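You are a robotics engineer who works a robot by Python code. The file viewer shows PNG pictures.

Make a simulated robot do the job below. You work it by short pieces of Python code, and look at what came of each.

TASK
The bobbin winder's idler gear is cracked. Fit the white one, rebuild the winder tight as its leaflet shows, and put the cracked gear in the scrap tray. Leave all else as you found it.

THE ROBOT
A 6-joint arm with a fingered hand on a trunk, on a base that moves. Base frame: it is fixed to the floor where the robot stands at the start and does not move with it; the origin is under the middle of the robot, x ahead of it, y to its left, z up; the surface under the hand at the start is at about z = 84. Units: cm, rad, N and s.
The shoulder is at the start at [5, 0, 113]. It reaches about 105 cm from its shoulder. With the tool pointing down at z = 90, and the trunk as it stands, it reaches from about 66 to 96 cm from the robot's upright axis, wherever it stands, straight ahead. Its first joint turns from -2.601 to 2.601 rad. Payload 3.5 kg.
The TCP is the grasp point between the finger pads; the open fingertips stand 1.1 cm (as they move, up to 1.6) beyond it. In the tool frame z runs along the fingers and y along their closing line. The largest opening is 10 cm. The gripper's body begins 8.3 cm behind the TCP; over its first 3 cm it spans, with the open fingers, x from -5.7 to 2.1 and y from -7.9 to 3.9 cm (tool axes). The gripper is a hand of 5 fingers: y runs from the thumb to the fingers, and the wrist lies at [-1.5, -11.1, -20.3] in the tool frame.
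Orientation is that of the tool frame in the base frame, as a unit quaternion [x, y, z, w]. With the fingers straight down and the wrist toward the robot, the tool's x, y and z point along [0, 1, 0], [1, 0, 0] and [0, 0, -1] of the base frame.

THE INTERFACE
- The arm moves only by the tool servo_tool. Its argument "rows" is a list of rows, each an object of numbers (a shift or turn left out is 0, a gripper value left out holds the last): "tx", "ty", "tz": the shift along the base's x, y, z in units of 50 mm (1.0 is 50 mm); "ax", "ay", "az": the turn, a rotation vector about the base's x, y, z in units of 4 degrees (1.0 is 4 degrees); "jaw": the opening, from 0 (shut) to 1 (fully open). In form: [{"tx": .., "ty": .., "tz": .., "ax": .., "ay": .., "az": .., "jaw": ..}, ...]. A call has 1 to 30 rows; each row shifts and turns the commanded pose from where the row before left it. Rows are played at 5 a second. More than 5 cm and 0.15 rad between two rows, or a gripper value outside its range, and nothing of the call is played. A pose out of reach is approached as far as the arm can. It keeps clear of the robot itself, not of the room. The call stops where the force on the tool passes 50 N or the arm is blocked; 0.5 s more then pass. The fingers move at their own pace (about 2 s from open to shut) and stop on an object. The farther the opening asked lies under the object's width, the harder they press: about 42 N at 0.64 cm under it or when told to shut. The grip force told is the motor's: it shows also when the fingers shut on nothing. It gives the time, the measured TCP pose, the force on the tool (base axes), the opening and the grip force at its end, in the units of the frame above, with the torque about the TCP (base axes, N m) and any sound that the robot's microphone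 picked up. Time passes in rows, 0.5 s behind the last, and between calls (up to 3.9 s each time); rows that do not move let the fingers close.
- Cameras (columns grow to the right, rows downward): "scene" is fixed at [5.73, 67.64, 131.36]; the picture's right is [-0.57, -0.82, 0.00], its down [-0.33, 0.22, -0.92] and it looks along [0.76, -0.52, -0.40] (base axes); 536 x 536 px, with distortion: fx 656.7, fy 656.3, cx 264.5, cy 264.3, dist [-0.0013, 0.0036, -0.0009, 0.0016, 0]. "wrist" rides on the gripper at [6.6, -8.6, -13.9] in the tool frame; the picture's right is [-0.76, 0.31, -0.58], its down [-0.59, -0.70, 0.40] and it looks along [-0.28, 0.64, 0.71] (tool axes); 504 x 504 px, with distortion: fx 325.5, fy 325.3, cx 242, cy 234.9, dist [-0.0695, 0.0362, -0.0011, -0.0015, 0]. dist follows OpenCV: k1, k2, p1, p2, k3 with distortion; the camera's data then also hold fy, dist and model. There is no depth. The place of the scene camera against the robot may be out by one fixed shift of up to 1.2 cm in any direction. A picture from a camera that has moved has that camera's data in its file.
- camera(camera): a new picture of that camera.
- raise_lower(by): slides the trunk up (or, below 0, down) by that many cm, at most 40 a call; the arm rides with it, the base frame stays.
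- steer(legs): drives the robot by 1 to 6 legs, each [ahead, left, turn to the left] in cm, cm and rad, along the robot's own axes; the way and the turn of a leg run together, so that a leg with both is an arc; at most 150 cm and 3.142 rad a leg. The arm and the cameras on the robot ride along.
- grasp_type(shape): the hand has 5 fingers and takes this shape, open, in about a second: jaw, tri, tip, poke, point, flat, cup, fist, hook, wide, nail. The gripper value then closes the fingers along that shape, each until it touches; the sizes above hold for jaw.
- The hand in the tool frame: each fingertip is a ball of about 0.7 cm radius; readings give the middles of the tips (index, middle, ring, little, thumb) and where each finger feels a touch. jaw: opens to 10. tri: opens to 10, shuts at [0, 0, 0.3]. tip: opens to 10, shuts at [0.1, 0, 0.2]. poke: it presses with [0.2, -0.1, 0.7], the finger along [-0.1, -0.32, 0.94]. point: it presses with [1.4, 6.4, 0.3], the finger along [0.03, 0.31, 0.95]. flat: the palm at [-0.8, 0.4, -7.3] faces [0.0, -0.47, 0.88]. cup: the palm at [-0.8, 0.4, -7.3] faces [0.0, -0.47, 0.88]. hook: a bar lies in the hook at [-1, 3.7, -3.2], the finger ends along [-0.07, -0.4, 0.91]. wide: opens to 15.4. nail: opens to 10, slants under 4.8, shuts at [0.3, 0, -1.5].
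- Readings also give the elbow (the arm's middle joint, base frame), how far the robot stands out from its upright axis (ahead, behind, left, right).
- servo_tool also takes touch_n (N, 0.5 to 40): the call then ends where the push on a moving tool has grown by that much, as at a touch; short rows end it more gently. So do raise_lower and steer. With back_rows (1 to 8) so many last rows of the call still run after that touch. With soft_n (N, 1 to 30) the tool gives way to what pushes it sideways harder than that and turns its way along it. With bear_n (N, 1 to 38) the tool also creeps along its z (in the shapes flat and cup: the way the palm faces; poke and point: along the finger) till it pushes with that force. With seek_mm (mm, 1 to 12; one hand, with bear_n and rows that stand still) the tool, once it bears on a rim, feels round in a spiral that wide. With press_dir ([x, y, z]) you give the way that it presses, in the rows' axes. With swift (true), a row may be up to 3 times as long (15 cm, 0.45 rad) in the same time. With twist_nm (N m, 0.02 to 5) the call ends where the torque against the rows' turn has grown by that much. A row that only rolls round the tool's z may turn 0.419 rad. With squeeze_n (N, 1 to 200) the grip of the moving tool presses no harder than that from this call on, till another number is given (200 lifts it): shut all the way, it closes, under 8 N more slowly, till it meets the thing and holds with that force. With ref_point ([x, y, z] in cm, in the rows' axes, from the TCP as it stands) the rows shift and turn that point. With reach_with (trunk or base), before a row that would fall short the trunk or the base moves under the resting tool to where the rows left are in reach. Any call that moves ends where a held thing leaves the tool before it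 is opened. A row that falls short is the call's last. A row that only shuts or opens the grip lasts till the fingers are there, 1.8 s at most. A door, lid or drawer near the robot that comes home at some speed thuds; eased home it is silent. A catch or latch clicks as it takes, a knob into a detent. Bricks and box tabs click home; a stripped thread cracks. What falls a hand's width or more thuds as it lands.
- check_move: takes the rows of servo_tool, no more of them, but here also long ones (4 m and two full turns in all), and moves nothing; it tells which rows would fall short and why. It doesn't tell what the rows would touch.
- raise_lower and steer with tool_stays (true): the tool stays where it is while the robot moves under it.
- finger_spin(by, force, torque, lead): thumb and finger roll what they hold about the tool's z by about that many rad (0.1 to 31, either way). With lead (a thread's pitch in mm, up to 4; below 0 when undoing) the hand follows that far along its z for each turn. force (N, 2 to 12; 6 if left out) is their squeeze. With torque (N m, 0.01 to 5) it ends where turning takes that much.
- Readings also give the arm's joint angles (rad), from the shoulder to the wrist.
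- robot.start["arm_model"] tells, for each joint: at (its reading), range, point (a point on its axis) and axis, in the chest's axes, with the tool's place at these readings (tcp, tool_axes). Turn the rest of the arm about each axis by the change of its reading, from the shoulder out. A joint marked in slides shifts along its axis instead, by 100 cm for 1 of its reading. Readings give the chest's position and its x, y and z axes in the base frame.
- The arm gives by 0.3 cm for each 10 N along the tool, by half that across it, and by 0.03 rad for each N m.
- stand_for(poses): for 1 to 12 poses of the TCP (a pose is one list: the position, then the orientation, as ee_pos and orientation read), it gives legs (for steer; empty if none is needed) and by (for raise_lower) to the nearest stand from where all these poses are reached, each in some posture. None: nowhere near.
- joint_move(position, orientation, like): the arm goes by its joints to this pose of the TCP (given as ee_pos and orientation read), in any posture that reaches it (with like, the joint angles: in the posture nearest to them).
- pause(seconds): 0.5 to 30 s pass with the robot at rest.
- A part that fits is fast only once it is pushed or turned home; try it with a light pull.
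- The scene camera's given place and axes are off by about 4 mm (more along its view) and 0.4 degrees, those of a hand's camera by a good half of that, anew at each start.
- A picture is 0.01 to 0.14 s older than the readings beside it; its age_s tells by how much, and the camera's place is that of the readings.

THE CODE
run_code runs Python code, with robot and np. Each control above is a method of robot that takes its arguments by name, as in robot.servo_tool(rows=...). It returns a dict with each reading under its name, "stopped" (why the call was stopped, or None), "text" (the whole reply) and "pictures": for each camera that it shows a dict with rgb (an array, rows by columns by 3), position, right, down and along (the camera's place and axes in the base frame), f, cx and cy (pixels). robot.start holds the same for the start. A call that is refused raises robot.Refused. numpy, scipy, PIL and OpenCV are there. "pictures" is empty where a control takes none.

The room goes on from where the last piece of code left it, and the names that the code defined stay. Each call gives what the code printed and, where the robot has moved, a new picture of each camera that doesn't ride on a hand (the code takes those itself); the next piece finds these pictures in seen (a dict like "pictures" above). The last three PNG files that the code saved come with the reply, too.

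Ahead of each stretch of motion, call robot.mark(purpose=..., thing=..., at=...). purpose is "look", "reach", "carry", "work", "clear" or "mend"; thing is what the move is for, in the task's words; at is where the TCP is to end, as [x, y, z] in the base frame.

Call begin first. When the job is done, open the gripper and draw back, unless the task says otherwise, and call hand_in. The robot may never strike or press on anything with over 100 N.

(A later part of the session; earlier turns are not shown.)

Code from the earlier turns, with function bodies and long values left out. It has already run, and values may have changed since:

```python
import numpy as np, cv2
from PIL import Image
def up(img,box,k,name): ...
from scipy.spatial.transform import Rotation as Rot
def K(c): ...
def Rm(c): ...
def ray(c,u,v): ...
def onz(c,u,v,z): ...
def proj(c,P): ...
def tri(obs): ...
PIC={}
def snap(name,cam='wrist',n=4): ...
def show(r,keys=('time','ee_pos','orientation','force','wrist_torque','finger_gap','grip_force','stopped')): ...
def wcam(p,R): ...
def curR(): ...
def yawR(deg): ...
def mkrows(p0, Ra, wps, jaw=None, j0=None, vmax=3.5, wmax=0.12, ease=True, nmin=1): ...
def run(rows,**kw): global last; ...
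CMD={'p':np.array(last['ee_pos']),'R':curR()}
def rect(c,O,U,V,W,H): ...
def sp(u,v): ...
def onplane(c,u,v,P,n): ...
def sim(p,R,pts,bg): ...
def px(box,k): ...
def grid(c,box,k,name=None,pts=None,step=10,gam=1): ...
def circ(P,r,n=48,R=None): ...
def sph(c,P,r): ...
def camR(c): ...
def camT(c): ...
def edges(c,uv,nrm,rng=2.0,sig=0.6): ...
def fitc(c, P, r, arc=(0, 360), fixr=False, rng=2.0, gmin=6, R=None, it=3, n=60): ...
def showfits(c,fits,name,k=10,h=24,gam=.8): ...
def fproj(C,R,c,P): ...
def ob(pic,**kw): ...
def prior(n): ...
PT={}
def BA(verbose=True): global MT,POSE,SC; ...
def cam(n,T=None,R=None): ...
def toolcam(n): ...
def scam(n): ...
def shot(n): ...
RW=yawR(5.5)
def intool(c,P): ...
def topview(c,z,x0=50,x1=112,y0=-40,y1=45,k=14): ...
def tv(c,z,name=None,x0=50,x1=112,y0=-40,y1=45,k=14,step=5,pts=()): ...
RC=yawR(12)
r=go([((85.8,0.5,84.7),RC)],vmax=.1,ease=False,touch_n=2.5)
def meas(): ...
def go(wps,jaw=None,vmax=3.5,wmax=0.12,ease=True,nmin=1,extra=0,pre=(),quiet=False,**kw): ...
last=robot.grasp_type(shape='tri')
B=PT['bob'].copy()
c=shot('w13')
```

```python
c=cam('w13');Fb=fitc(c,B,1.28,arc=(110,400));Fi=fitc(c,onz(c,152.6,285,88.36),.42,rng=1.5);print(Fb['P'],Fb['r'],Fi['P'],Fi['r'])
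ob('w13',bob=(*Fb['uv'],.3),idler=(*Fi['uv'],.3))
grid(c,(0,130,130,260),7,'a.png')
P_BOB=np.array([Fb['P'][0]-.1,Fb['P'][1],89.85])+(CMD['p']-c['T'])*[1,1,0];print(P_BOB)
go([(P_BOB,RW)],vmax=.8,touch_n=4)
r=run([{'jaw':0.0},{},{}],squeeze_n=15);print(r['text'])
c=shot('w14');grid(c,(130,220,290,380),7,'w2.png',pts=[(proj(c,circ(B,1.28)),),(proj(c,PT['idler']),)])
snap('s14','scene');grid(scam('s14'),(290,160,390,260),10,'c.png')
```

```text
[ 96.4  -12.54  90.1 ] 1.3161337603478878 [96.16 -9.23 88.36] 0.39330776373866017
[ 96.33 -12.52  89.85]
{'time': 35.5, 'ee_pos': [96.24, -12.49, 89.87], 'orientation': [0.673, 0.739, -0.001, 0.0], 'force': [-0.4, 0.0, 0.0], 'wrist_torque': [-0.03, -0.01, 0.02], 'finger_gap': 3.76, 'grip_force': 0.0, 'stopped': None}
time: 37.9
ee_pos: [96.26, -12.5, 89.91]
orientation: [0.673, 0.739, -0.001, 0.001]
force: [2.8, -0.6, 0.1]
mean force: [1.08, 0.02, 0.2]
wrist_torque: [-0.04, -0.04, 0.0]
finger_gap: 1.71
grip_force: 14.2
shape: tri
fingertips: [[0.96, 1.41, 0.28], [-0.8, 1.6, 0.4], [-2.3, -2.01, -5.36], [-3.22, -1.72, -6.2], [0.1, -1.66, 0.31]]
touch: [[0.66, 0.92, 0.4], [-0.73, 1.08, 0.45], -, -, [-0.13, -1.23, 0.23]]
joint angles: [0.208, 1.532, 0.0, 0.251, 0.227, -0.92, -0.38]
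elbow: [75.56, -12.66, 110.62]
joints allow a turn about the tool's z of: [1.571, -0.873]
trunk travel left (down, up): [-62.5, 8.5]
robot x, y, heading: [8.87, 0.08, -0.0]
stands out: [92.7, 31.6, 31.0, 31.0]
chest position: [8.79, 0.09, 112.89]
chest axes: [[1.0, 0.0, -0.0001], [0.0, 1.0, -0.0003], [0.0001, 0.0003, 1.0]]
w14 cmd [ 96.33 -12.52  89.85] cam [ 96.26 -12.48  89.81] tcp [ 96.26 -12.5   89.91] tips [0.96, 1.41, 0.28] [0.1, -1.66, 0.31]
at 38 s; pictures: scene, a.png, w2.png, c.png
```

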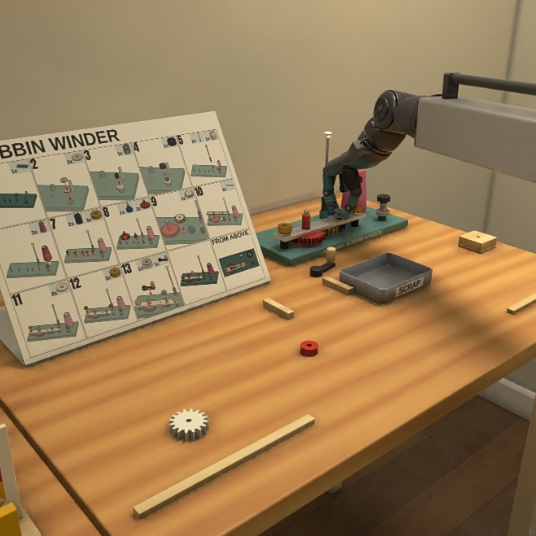

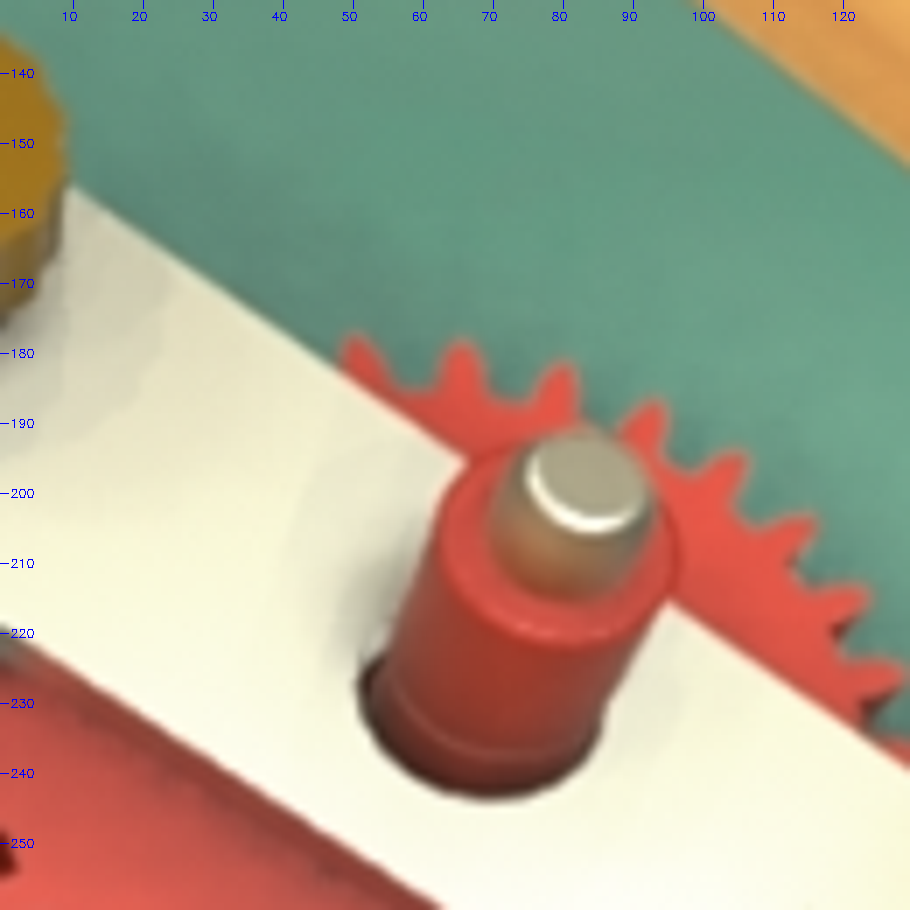

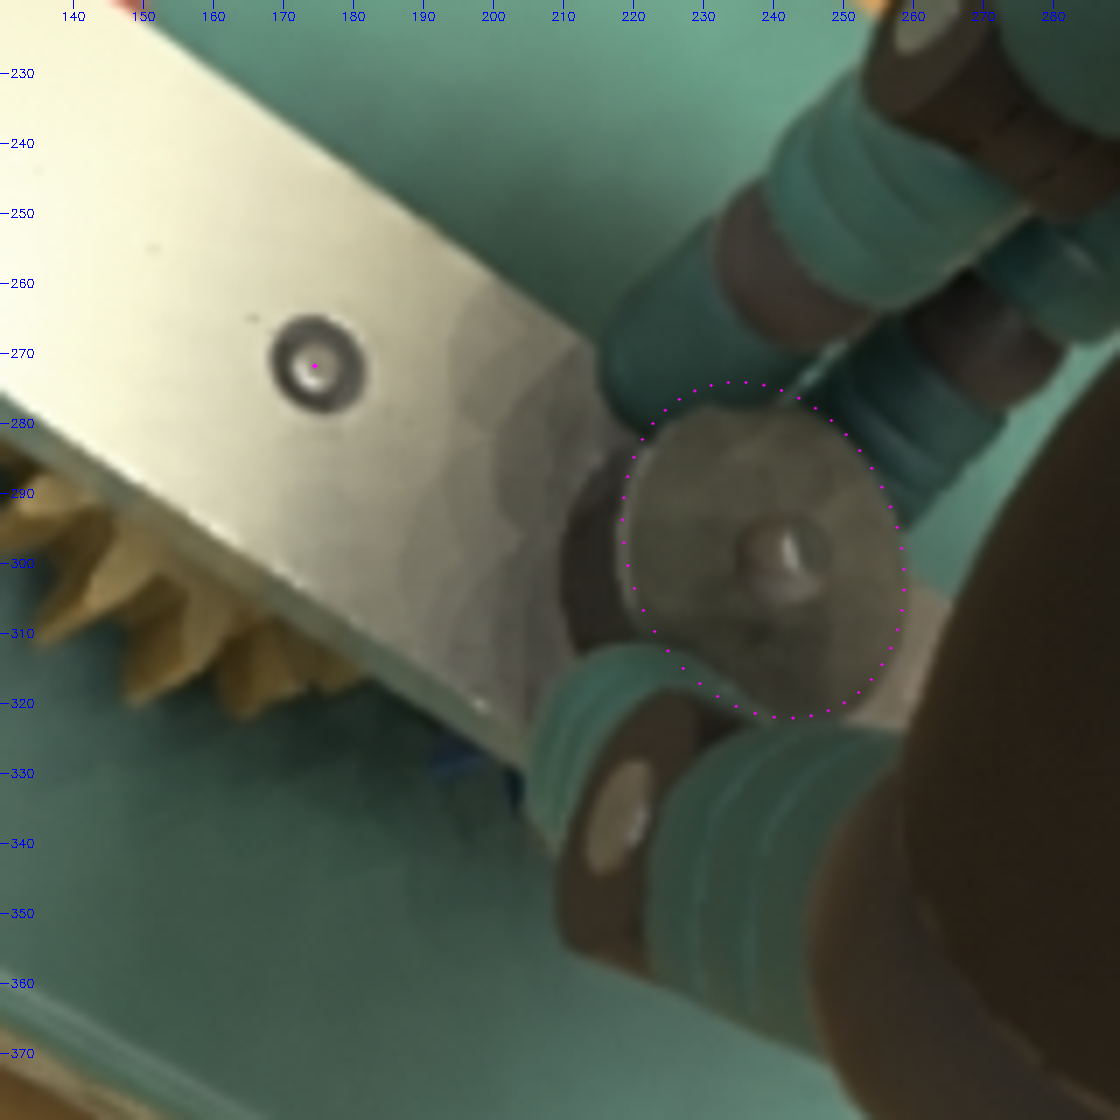

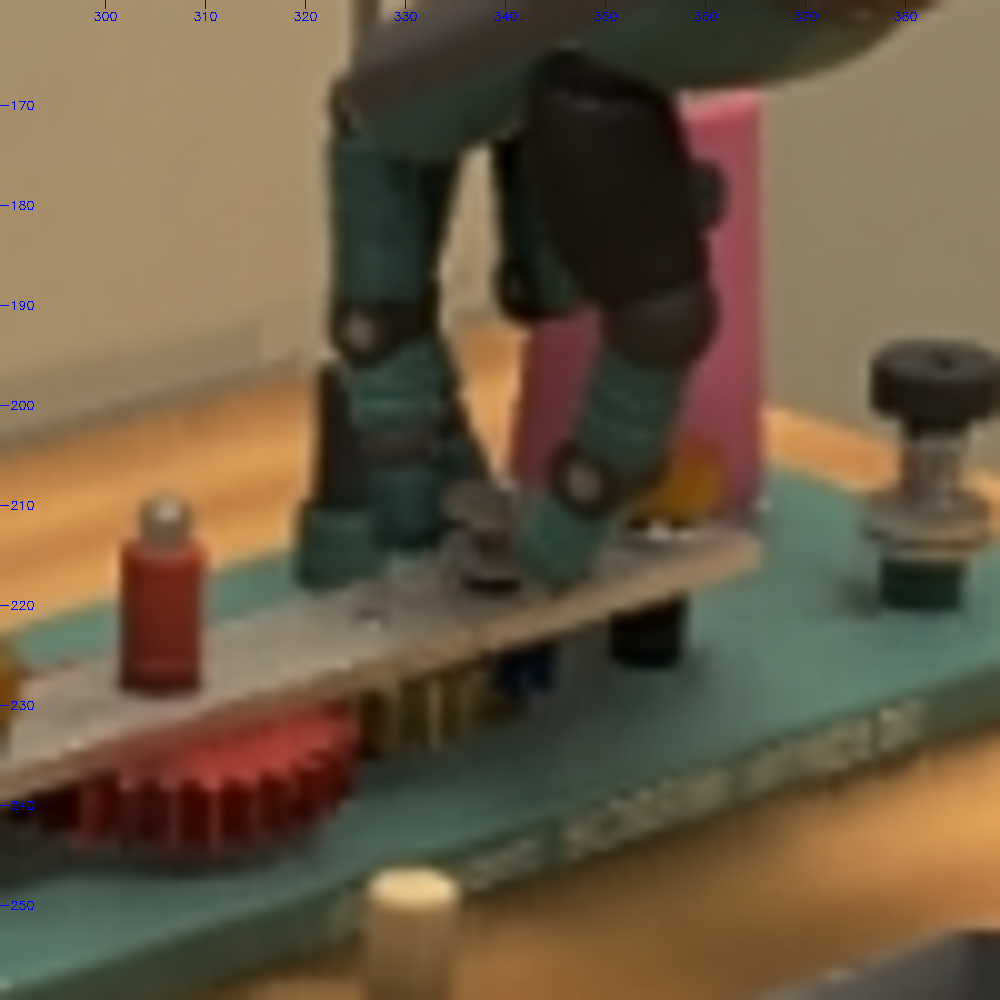

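```python
robot.mark(purpose='work',thing='bobbin',at=(P_BOB+[.05,0,2.6]).tolist())
r=go([(P_BOB+[.05,0,.3],RW),(P_BOB+[.05,0,2.6],RW)],vmax=.3,touch_n=20)
c=shot('w15');grid(c,(130,220,290,380),7,'w2.png',pts=[(proj(c,PT['idler']),)])
snap('s15','scene');grid(scam('s15'),(290,160,390,260),10,'c.png')
```

```text
{'time': 40.4, 'ee_pos': [96.31, -12.42, 92.35], 'orientation': [0.673, 0.739, 0.0, 0.001], 'force': [0.3, 0.0, 0.5], 'wrist_torque': [0.02, 0.01, 0.0], 'finger_gap': 1.49, 'grip_force': 10.4, 'stopped': None}
touch: [[0.54, 0.93, 0.35], [-0.83, 0.94, 0.43], -, -, [-0.03, -1.22, 0.33]]
heard: pop
w15 cmd [ 96.38 -12.52  92.45] cam [ 96.2  -12.4   92.44] tcp [ 96.31 -12.42  92.35] tips [0.7, 1.32, 0.4] [0.1, -1.66, 0.31]
at 40 s; pictures: scene, w2.png, c.png
```

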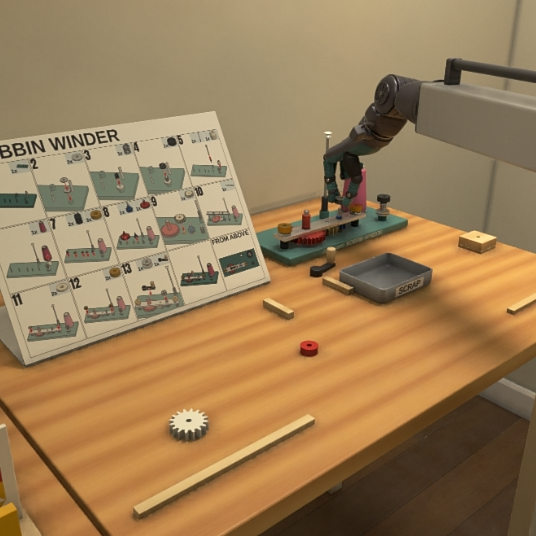

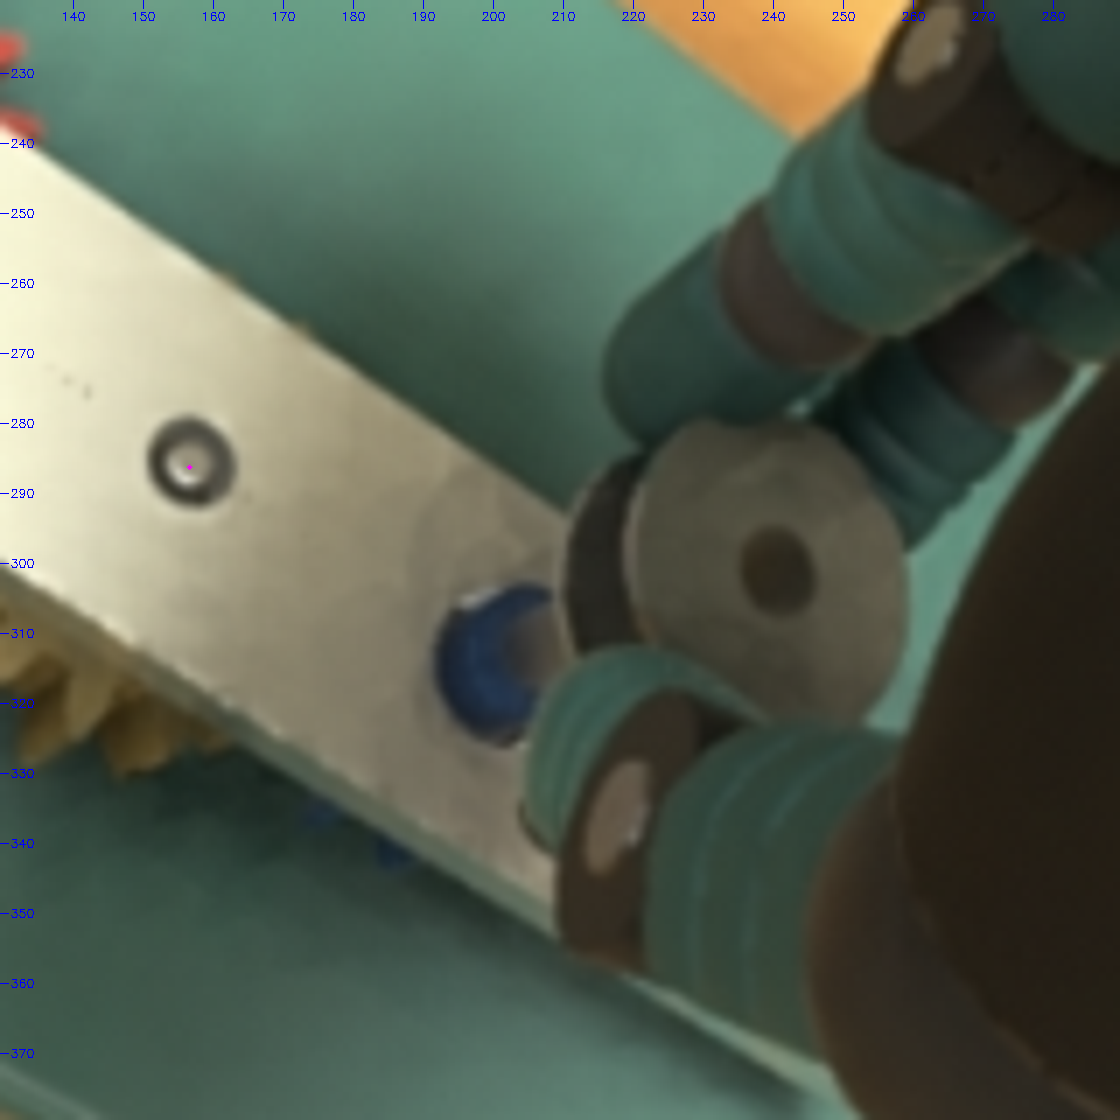

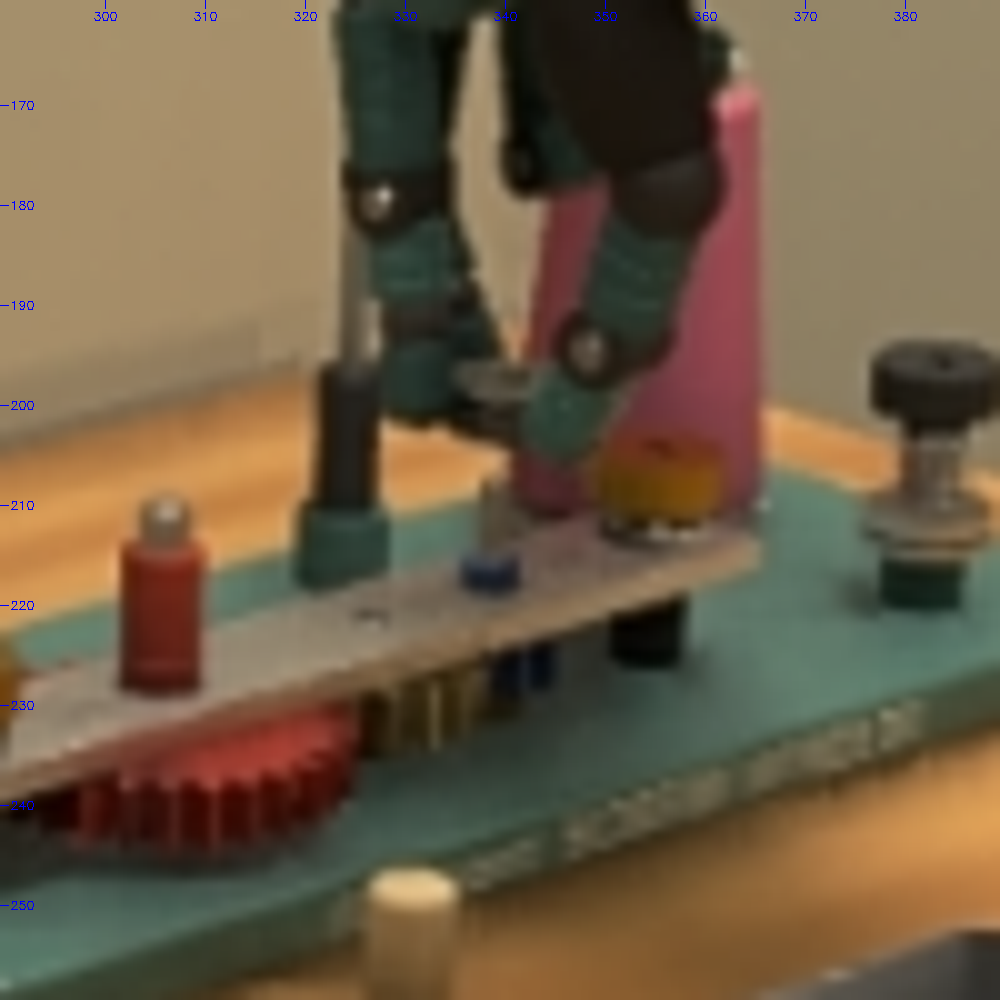

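```python
robot.mark(purpose='carry',thing='bobbin',at=[87,-15.5,85.2])
go([((92,-14,92.8),RW),((87.5,-15.3,89.5),RW),((87,-15.5,85.7),RW)],vmax=2.2)
r=go([((87,-15.5,84.9),RW)],vmax=.08,ease=False,touch_n=2.5)
c=shot('w16');P_BOBT=CMD['p'].copy()
robot.mark(purpose='clear',thing='bobbin',at=[87,-15.5,88])
go([((87,-15.5,88),RW)],pre=[{'jaw':.34},{},{}],vmax=1.6)
c=shot('w17');up(c['rgb'],(0,0,504,504),2,'w.png')
```

```text
{'time': 42.4, 'ee_pos': [86.93, -15.4, 85.67], 'orientation': [0.673, 0.739, 0.0, 0.001], 'force': [0.7, -0.1, 0.5], 'wrist_torque': [0.0, -0.03, -0.02], 'finger_gap': 1.48, 'grip_force': 10.2, 'stopped': None}
touch: [[0.53, 0.75, 0.43], [-0.81, 0.96, 0.35], -, -, [-0.15, -1.22, 0.31]]
{'time': 45.0, 'ee_pos': [86.95, -15.63, 85.17], 'orientation': [0.673, 0.74, 0.0, 0.002], 'force': [-0.8, -0.2, 1.0], 'wrist_torque': [-0.02, -0.01, 0.01], 'finger_gap': 1.76, 'grip_force': 11.9, 'stopped': "stopped in row 10: the force on the tool changed by as much as was asked; the commanded pose now lies on the row's line, as far along as the tool got"}
touch: [[0.64, 0.97, 0.29], [-0.81, 1.11, 0.37], -, -, [-0.21, -1.15, 0.22]]
w16 cmd [ 87.  -15.5  85.2] cam [ 87.03 -15.6   85.23] tcp [ 86.95 -15.63  85.17] tips [0.81, 1.32, 0.29] [0.08, -1.73, 0.17]
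{'time': 47.4, 'ee_pos': [86.86, -15.5, 87.98], 'orientation': [0.673, 0.74, 0.0, 0.002], 'force': [-0.1, 0.4, 0.6], 'wrist_torque': [-0.02, -0.01, 0.0], 'finger_gap': 3.57, 'grip_force': 0.0, 'stopped': None}
w17 cmd [ 87.  -15.5  88. ] cam [ 86.86 -15.51  87.9 ] tcp [ 86.86 -15.5   87.98] tips [0.87, 2.35, 0.42] [-0.05, -2.47, 0.25]
at 47 s; pictures: scene, w.png
```

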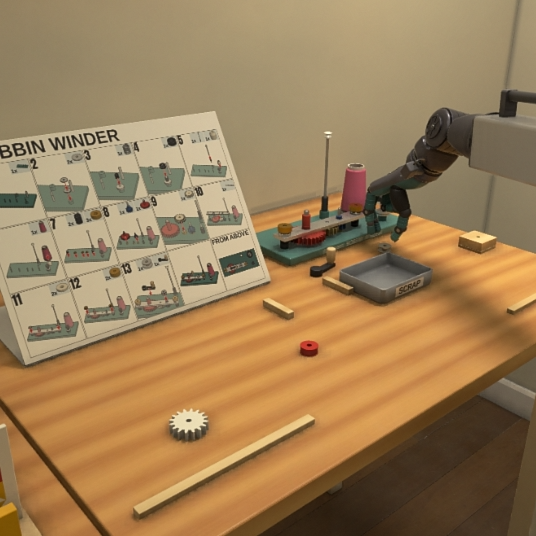

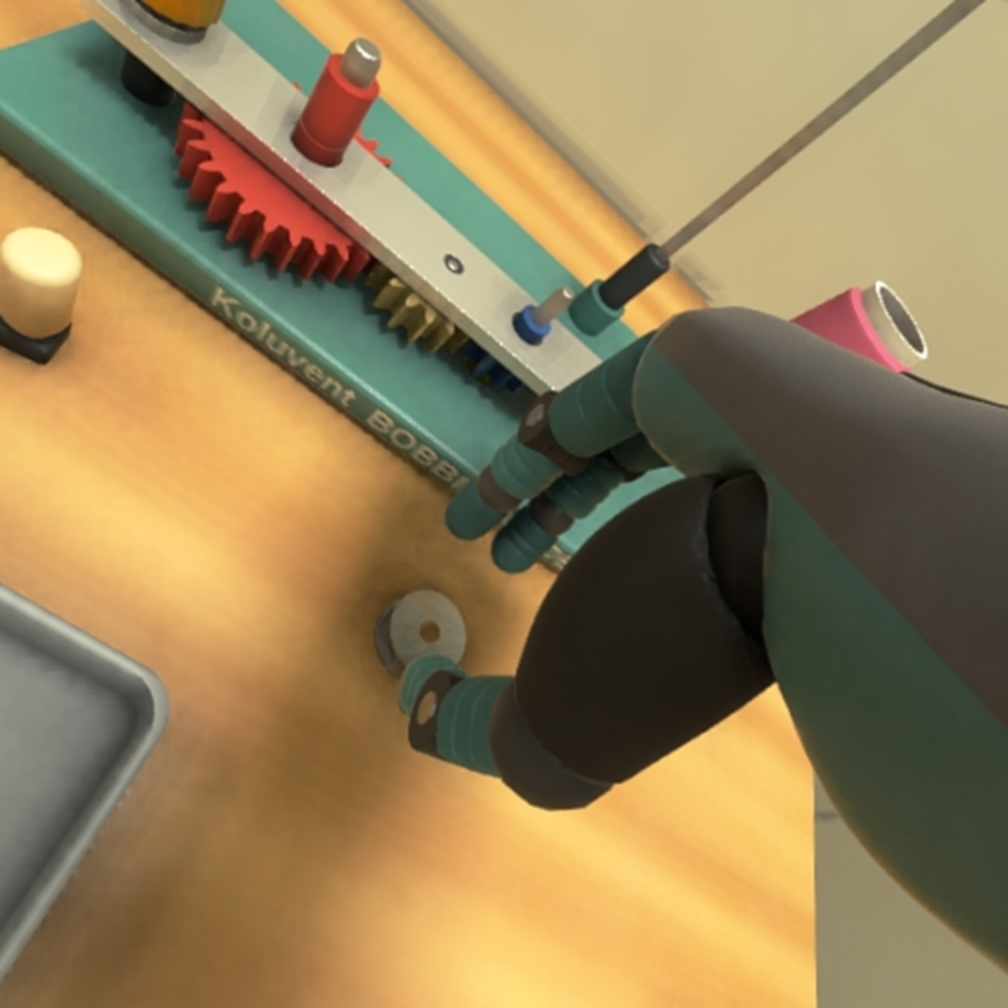

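```python
c=cam('w17');s_=scam('s15')
print('cone',tri([(c,450.5,162),(s_,355.5,165.3)]),'mast',tri([(c,328,129.5),(s_,324.3,196.5)]))
N=PT['nutL'].copy()
robot.mark(purpose='reach',thing='left thumb nut',at=[N[0],N[1],90.0])
go([((87.5,-13.5,91.5),RW),((90,-6,95),RW)],vmax=2.6)
c=shot('w18');up(c['rgb'],(0,0,504,504),2,'w.png')
last=robot.grasp_type(shape='tip')
go([((93.5,-0.5,94.8),RW),((N[0],N[1],92.6),RW)],jaw=.38,vmax=1.6)
c=shot('w19');grid(c,(130,220,290,380),7,'w2.png',pts=[(proj(c,circ(N,1.28)),),(proj(c,N),)])
```

```text
cone (array([104.08, -23.34,  95.69]), [[-1.0, 0.3], [0.1, -0.3]]) mast (array([103.96, -15.18,  90.3 ]), [[0.3, -0.3], [0.0, 0.1]])
{'time': 49.0, 'ee_pos': [89.92, -5.88, 95.16], 'orientation': [0.674, 0.739, -0.001, 0.0], 'force': [-0.1, 1.1, 0.3], 'wrist_torque': [0.02, 0.01, -0.02], 'finger_gap': 3.57, 'grip_force': 0.0, 'stopped': None}
w18 cmd [90. -6. 95.] cam [89.98 -5.77 95.19] tcp [89.92 -5.88 95.16] tips [0.87, 2.35, 0.42] [-0.05, -2.47, 0.25]
{'time': 52.2, 'ee_pos': [95.0, 1.5, 92.65], 'orientation': [0.673, 0.74, 0.0, 0.001], 'force': [0.4, 0.3, 0.6], 'wrist_torque': [0.02, 0.01, 0.0], 'finger_gap': 3.85, 'grip_force': 0.1, 'stopped': None}
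w19 cmd [95.    1.58 92.6 ] cam [95.03  1.58 92.51] tcp [95.    1.5  92.65] tips [-0.01, 2.28, 0.42] [0.03, -2.74, 0.28]
at 52 s; pictures: scene, w.png, w2.png
```

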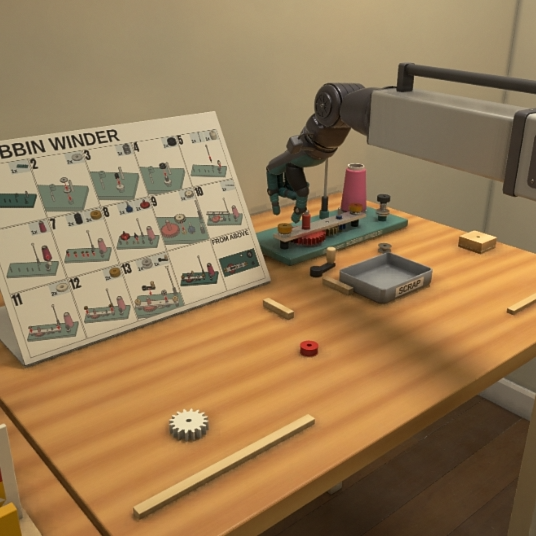

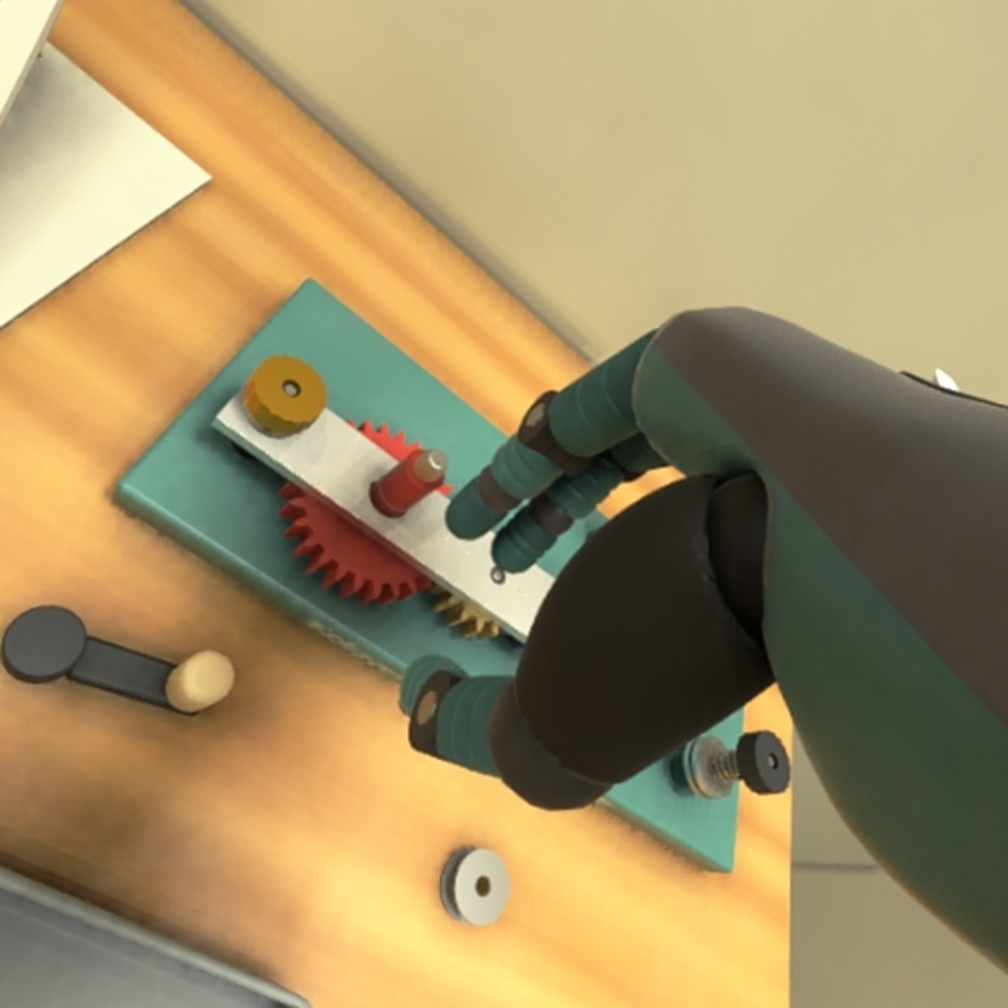

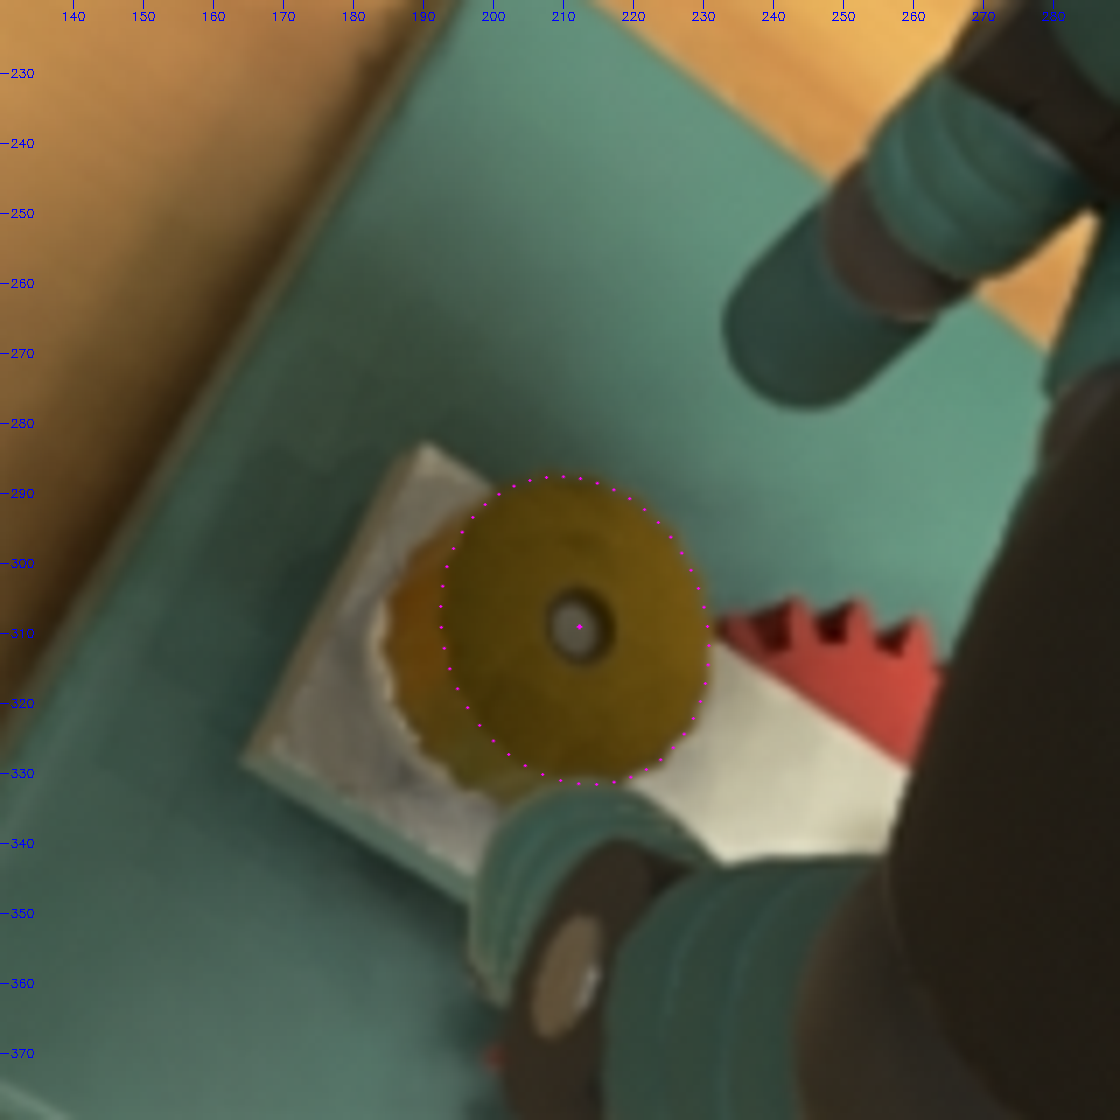

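```python
def hole(n,P,r,rng=1.5,**k):
    c=cam(n);F=fitc(c,P,r,rng=rng,**k);print(n,F['P'],round(F['r'],3),F['uv'],round(F['rms'],2),F['n']);return F
F=hole('w19',N,.33);ob('w19',nutL=(*F['uv'],.3))
F=hole('w18',N,.33);ob('w18',nutL=(*F['uv'],.3))
for n in ('w14','w15','w17','w18'):
    F=hole(n,[96.13,-9.25,88.36],.4,rng=2);ob(n,idler=(*F['uv'],.3 if n!='w18' else .6))
F=hole('w18',PT['tens'],.33,rng=2);ob('w18',tens=(*F['uv'],.5))
BA()
N=PT['nutL'].copy();c=cam('w19');print(intool(c,N),CMD['p']-c['T'])
```

```text
w19 [95.05  1.54 90.26] 0.301 [213.13 308.7 ] 0.32 54
w18 [95.04  1.58 90.26] 0.328 [145.32 193.6 ] 0.37 51
w14 [96.14 -9.31 88.36] 0.391 [175.02 271.64] 0.1 60
w15 [96.16 -9.28 88.36] 0.388 [156.91 285.58] 0.08 60
w17 [96.37 -9.32 88.36] 0.387 [226.37 131.75] 0.15 56
w18 [96.13 -9.28 88.36] 0.38 [248.49 287.26] 0.12 49
w18 [ 96.1  -24.3   90.99] 0.147 [387.27 382.18] 0.38 52
w0 {}
w1 {}
w2 {}
w3 {}
w4 {}
s {}
w5 {}
w13 {}
w19 {}
w18 {}
w14 {}
w15 {}
w17 {}
tip w0 0 [0.26 0.04];tip w2 0 [-0.    0.71];tip w3 0 [0.22 0.39];tip w4 0 [0.18 0.46];tip w0 4 [-2.09 -0.78];tip w2 4 [-0.21 -0.99];tip w3 4 [-0.16 -0.45];tip w4 4 [-0.26 -0.26];
scene [-0.11  0.74 -0.81] [-0.02 -0.41  0.29] mount [-0.11  0.17  0.3 ] [0.06 0.09 0.1 ] [-0.12 -0.01  0.21]
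w0 [ 61.33  42.04 114.74] [-0.   -0.03  0.01]
w1 [ 70.12  41.91 114.79] [ 0.08  0.04 -0.02]
w13 [ 96.3  -12.62  92.65] [-0.01 -0.04 -0.  ]
w14 [ 96.3  -12.48  89.86] [0.02 0.02 0.01]
w15 [ 96.29 -12.44  92.41] [-0.  0. -0.]
w17 [ 86.87 -15.46  87.91] [-0.04  0.04 -0.05]
w18 [90.01 -5.89 95.09] [ 0.04 -0.   -0.03]
w19 [94.98  1.55 92.57] [-0.03 -0.01 -0.01]
w2 [ 74.35  20.   106.15] [-0.05 -0.02  0.03]
w3 [ 88.42  -8.14 102.99] [ 0.   -0.04  0.02]
w4 [94.93 -3.62 96.97] [0.02 0.02 0.02]
w5 [95.46 -3.79 92.11] [0.   0.02 0.02]
BL [83.13 51.97 84.75] [0.29 0.12 0.33]
BR [87.29 10.1  84.1 ] [0.33 0.25 0.34]
TR [101.34  11.9  110.74] [1.33 0.64 0.35]
bBL [104.06   5.03  85.86] [0.14 0.08 0.13]
bFL [90.32  3.64 85.86] [0.1  0.07 0.12]
bFR [ 93.53 -28.94  85.85] [0.13 0.16 0.12]
block [ 78.23 -31.84  86.37] [0.26 0.46 0.26]
bob [ 96.38 -12.57  90.13] [0.12 0.08 0.16]
brFL [93.28  2.81 88.4 ] [0.1  0.06 0.1 ]
brFR [ 95.45 -18.92  88.4 ] [0.11 0.11 0.11]
gear [60.13 40.47 85.24] [0.14 0.11 0.22]
hub [95.53 -3.74 92.35] [0.1  0.06 0.11]
idler [96.13 -9.28 88.42] [0.1  0.06 0.1 ]
knob [95.93 -8.21 94.6 ] [0.13 0.08 0.14]
nutL [95.    1.55 90.31] [0.1  0.06 0.11]
nutR [ 96.82 -17.17  90.3 ] [0.11 0.1  0.11]
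red [65.78 18.75 85.15] [0.13 0.13 0.18]
tens [ 96.26 -24.33  90.94] [0.15 0.21 0.16]
[0.01 0.01 2.27] [0.02 0.03 0.03]
at 52 s; pictures: none, as the robot has not moved
```

```python
P_NL=np.array([CMD['p'][0],CMD['p'][1],90.05])
go([(P_NL,RW)],vmax=.8,touch_n=4)
c=shot('w20');snap('s20','scene')
robot.mark(purpose='work',thing='left thumb nut',at=P_NL.tolist())
last=robot.finger_spin(by=-6.28,force=8,lead=-1.0);print(last['text'])
c=shot('w21');snap('s21','scene')
Image.fromarray(np.hstack([grid(cam(n),(180,240,290,360),7,pts=[(proj(cam(n),N),)],gam=.7) for n in('w20','w21')])).save('a.png')
Image.fromarray(np.hstack([grid(scam(n),(255,195,325,265),10,gam=.8) for n in('s20','s21')])).save('b.png')
```

```text
{'time': 53.7, 'ee_pos': [95.04, 1.64, 90.11], 'orientation': [0.673, 0.74, 0.0, -0.001], 'force': [-0.3, -1.2, -0.2], 'wrist_torque': [0.02, 0.01, 0.04], 'finger_gap': 4.01, 'grip_force': 0.0, 'stopped': None}
w20 cmd [95.    1.58 90.05] cam [95.03  1.54 90.  ] tcp [95.04  1.64 90.11] tips [-0.04, 2.61, 0.42] [0.0, -2.71, 0.11]
time: 116.9
ee_pos: [94.96, 1.35, 90.41]
orientation: [0.676, 0.737, 0.001, 0.009]
force: [-0.1, -0.2, -0.2]
mean force: [0.46, -0.31, -0.07]
wrist_torque: [0.02, 0.04, -0.01]
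finger_gap: 2.81
grip_force: 0.1
shape: tip
fingertips: [[-0.02, 2.42, 0.42], [-0.85, -1.24, -3.21], [-2.41, -1.72, -4.18], [-3.36, -1.57, -4.91], [0.06, -2.36, 0.33]]
joint angles: [0.012, 1.536, 0.0, 0.22, 0.063, -0.878, -0.126]
elbow: [73.59, -0.81, 110.69]
trunk travel left (down, up): [-62.5, 8.5]
robot x, y, heading: [8.87, 0.08, -0.0]
stands out: [90.3, 31.6, 31.0, 31.0]
chest position: [8.69, 0.11, 113.01]
chest axes: [[1.0, -0.0001, 0.0003], [0.0001, 1.0, -0.0006], [-0.0003, 0.0006, 1.0]]
fingers rolled: -6.283
strokes: 8
w21 cmd [95.    1.58 90.05] cam [95.01  1.33 90.43] tcp [94.96  1.35 90.41] tips [-0.02, 2.42, 0.42] [0.06, -2.36, 0.33]
at 117 s; pictures: scene, a.png, b.png
```

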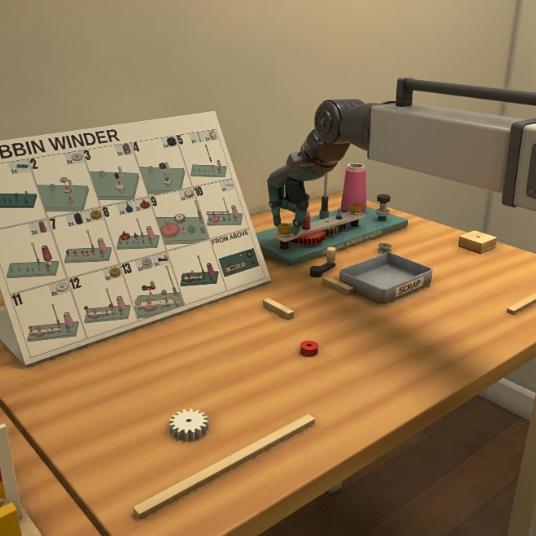

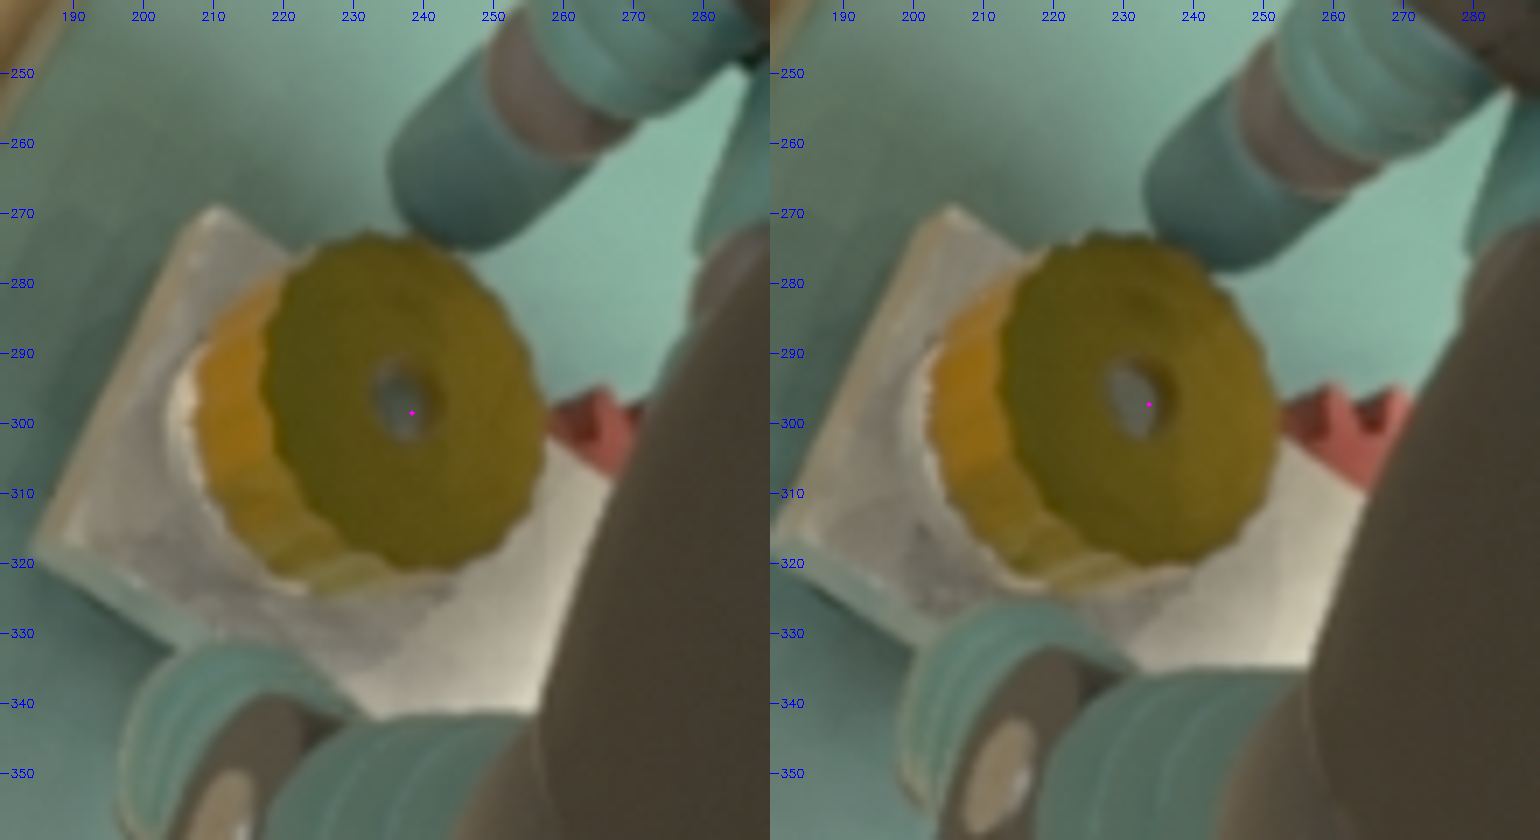

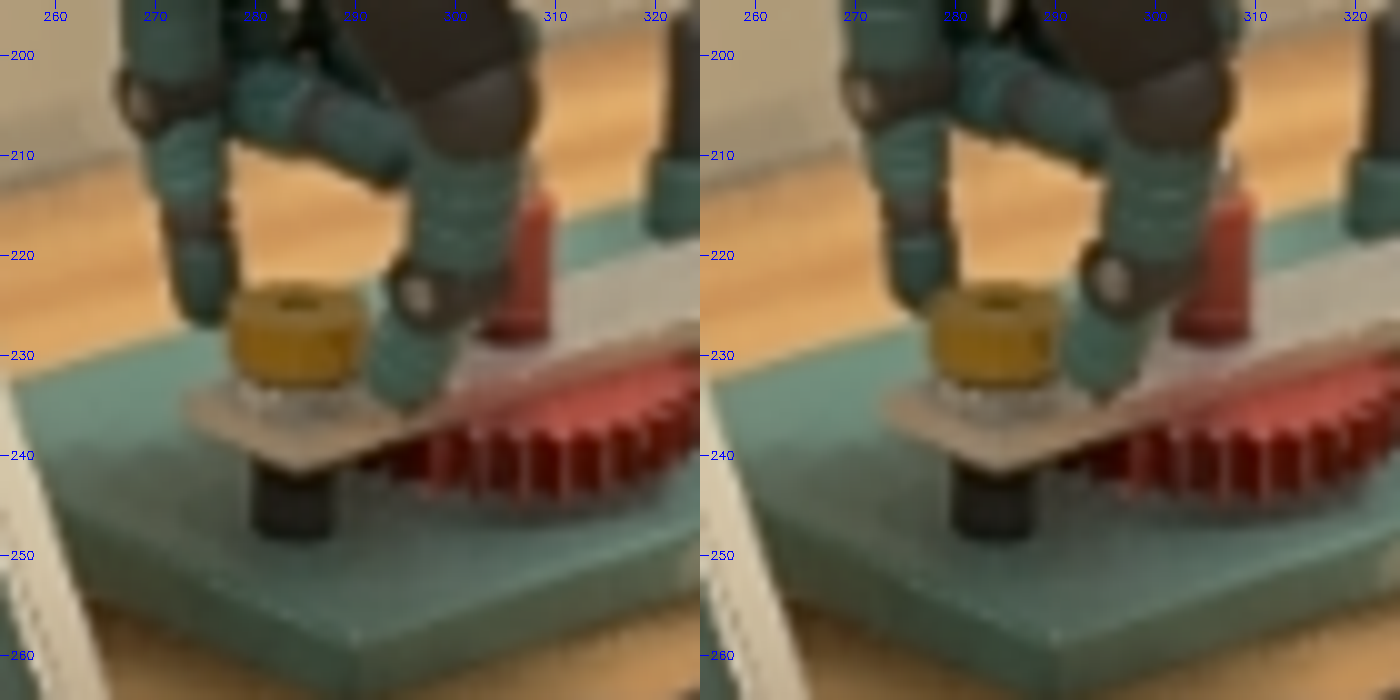

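```python
def knurl(n,P,z=None,r0=1.05,r1=1.45):
    c=cam(n);F=fitc(c,P,1.28,rng=2.5);P=F['P']
    return F
ims=[]
for n in ('w20','w21'):
    c=cam(n);F=fitc(c,N,1.28,rng=3,arc=(200,450));print(F['P'],F['r']);P=F['P']
    ims.append(tv(c,N[2],None,P[0]-2.2,P[0]+2.2,P[1]-2.2,P[1]+2.2,k=160,step=1))
Image.fromarray((255*(np.hstack([i[:700,:700] for i in ims])/255.)**.6).astype(np.uint8)).save('a.png')
a=PIC['s20']['rgb'][218:240,274:294].astype(float);b=PIC['s21']['rgb'][218:240,274:294].astype(float)
for im in (a,b): print((im[:,8:13,0]-im[:,8:13,2]).mean(1).round())
```

```text
[95.08  1.63 90.31] 1.289698560366036
[95.03  1.62 90.31] 1.2847684048525798
[126. 128. 129. 127. 117.  96.  76.  68.  72.  80.  89.  95.  96.  92.  78.  55.  35.  27.  27.  33.  41.  46.]
[125. 126. 127. 125. 113.  92.  73.  66.  70.  78.  88.  94.  96.  91.  77.  53.  35.  27.  28.  32.  40.  45.]
at 117 s; pictures: a.png
```

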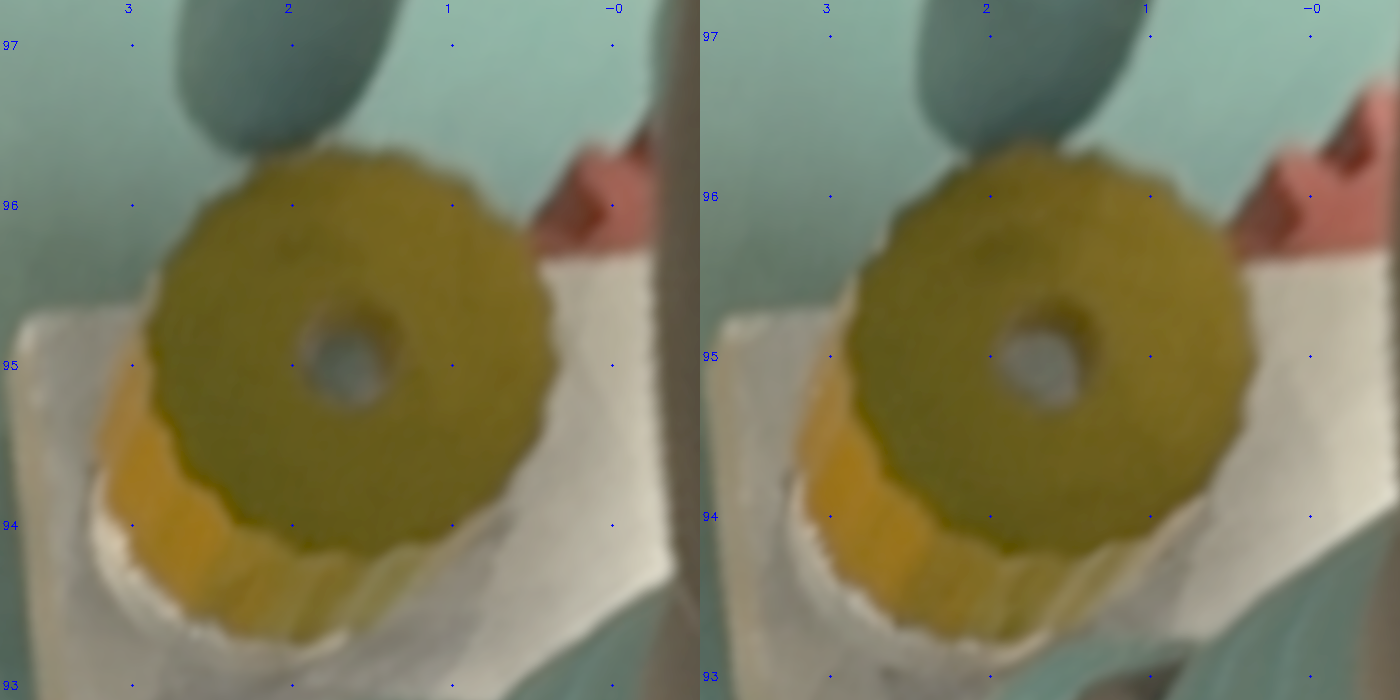

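```python
def sync():
    c=robot.camera(camera='wrist')['pictures']['wrist']
    CMD['p']=(camT(c)+np.array(last['ee_pos']))/2;CMD['R']=Rot.concatenate([camR(c),curR()]).mean()
sync()
robot.mark(purpose='work',thing='left thumb nut',at=P_NL.tolist())
go([(P_NL,RW)],nmin=2)
c=shot('w22');F=fitc(c,N,1.28,rng=3,arc=(200,450));print(intool(c,F['P']))
r=run([{'jaw':0.0},{},{}],squeeze_n=20);show(r);print(r.get('touch'),r['fingertips'])
tq=[]
for k in range(1,8):
    r=go([(P_NL,yawR(5.5+4*k))],twist_nm=0.7,quiet=True);tq.append(r['wrist_torque'][2])
    print(k,r['time'],r['wrist_torque'],r['force'],r['finger_gap'],r['grip_force'],r['fingertips'][0],r['fingertips'][4],r['stopped'])
    if r['stopped'] or abs(tq[-1])>0.6 or (max(np.abs(tq))>0.12 and abs(tq[-1])<0.5*max(np.abs(tq))): break
c=shot('w23');P=N
ims=[tv(cam(n),N[2],None,P[0]-2.2,P[0]+2.2,P[1]-2.2,P[1]+2.2,k=160,step=1) for n in ('w22','w23')]
Image.fromarray((255*(np.hstack([i[:700,:700] for i in ims])/255.)**.6).astype(np.uint8)).save('a.png')
```

```text
{'time': 117.6, 'ee_pos': [95.02, 1.69, 89.86], 'orientation': [0.673, 0.739, -0.001, 0.001], 'force': [-0.2, -0.5, -1.3], 'wrist_torque': [-0.01, -0.03, -0.01], 'finger_gap': 2.81, 'grip_force': 0.0, 'stopped': None}
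w22 cmd [95.    1.58 90.05] cam [95.09  1.65 89.8 ] tcp [95.02  1.69 89.86] tips [-0.02, 2.42, 0.42] [0.06, -2.36, 0.33]
[-0.08  0.04 -0.4 ]
{'time': 119.3, 'ee_pos': [95.05, 1.71, 89.85], 'orientation': [0.673, 0.739, -0.001, 0.001], 'force': [0.0, 1.9, 0.0], 'wrist_torque': [0.0, 0.03, 0.0], 'finger_gap': 2.55, 'grip_force': 9.1, 'stopped': None}
[[-0.08, 1.36, 0.36], None, None, None, [-0.16, -1.11, 0.22]] [[0.02, 1.91, 0.28], [-0.81, -1.6, -4.27], [-2.31, -1.91, -5.02], [-3.06, -1.8, -6.0], [0.08, -1.71, 0.16]]
touch: [[-0.13, 1.41, 0.25], -, -, -, [-0.16, -1.24, 0.34]]
1 120.0 [-0.02, 0.0, -0.03] [0.9, 1.0, -0.3] 2.53 8.9 [0.08, 1.77, 0.28] [0.04, -1.73, 0.32] None
touch: [[-0.07, 1.28, 0.26], -, -, -, [-0.11, -1.17, 0.25]]
2 120.7 [0.04, 0.01, -0.06] [-0.4, 1.1, 0.1] 2.36 12.3 [0.08, 1.77, 0.28] [0.19, -1.69, 0.25] None
touch: [[-0.13, 1.24, 0.22], -, -, -, [0.03, -1.23, 0.25]]
3 121.4 [0.03, -0.01, -0.07] [-1.9, 2.0, 0.3] 2.25 20.6 [0.01, 1.75, 0.3] [0.19, -1.57, 0.23] None
touch: [[0.02, 1.19, 0.33], -, -, -, [0.03, -1.14, 0.24]]
4 122.0 [0.01, -0.02, -0.1] [-0.8, 2.9, 0.0] 2.27 19.6 [0.16, 1.59, 0.31] [0.21, -1.51, 0.23] None
touch: [[-0.01, 1.2, 0.36], -, -, -, [-0.02, -1.23, 0.24]]
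5 122.5 [-0.01, -0.04, -0.18] [-2.3, 3.1, 0.4] 2.28 20.3 [0.16, 1.59, 0.31] [0.31, -1.63, 0.23] None
touch: [[0.0, 1.3, 0.34], -, -, -, [0.09, -1.17, 0.11]]
6 123.3 [-0.02, -0.01, -0.17] [-2.4, 3.8, -0.7] 2.17 20.0 [-0.04, 1.58, 0.31] [0.31, -1.63, 0.23] None
touch: [[0.17, 1.29, 0.32], -, -, -, [0.19, -1.12, 0.18]]
7 123.7 [0.01, -0.01, -0.18] [-2.2, 2.2, -0.5] 2.11 20.0 [0.04, 1.72, 0.27] [0.31, -1.63, 0.23] None
w23 cmd [95.    1.58 90.05] cam [94.88  1.74 90.  ] tcp [94.73  1.83 90.  ] tips [0.04, 1.72, 0.27] [0.31, -1.63, 0.23]
at 124 s; pictures: scene, a.png
```

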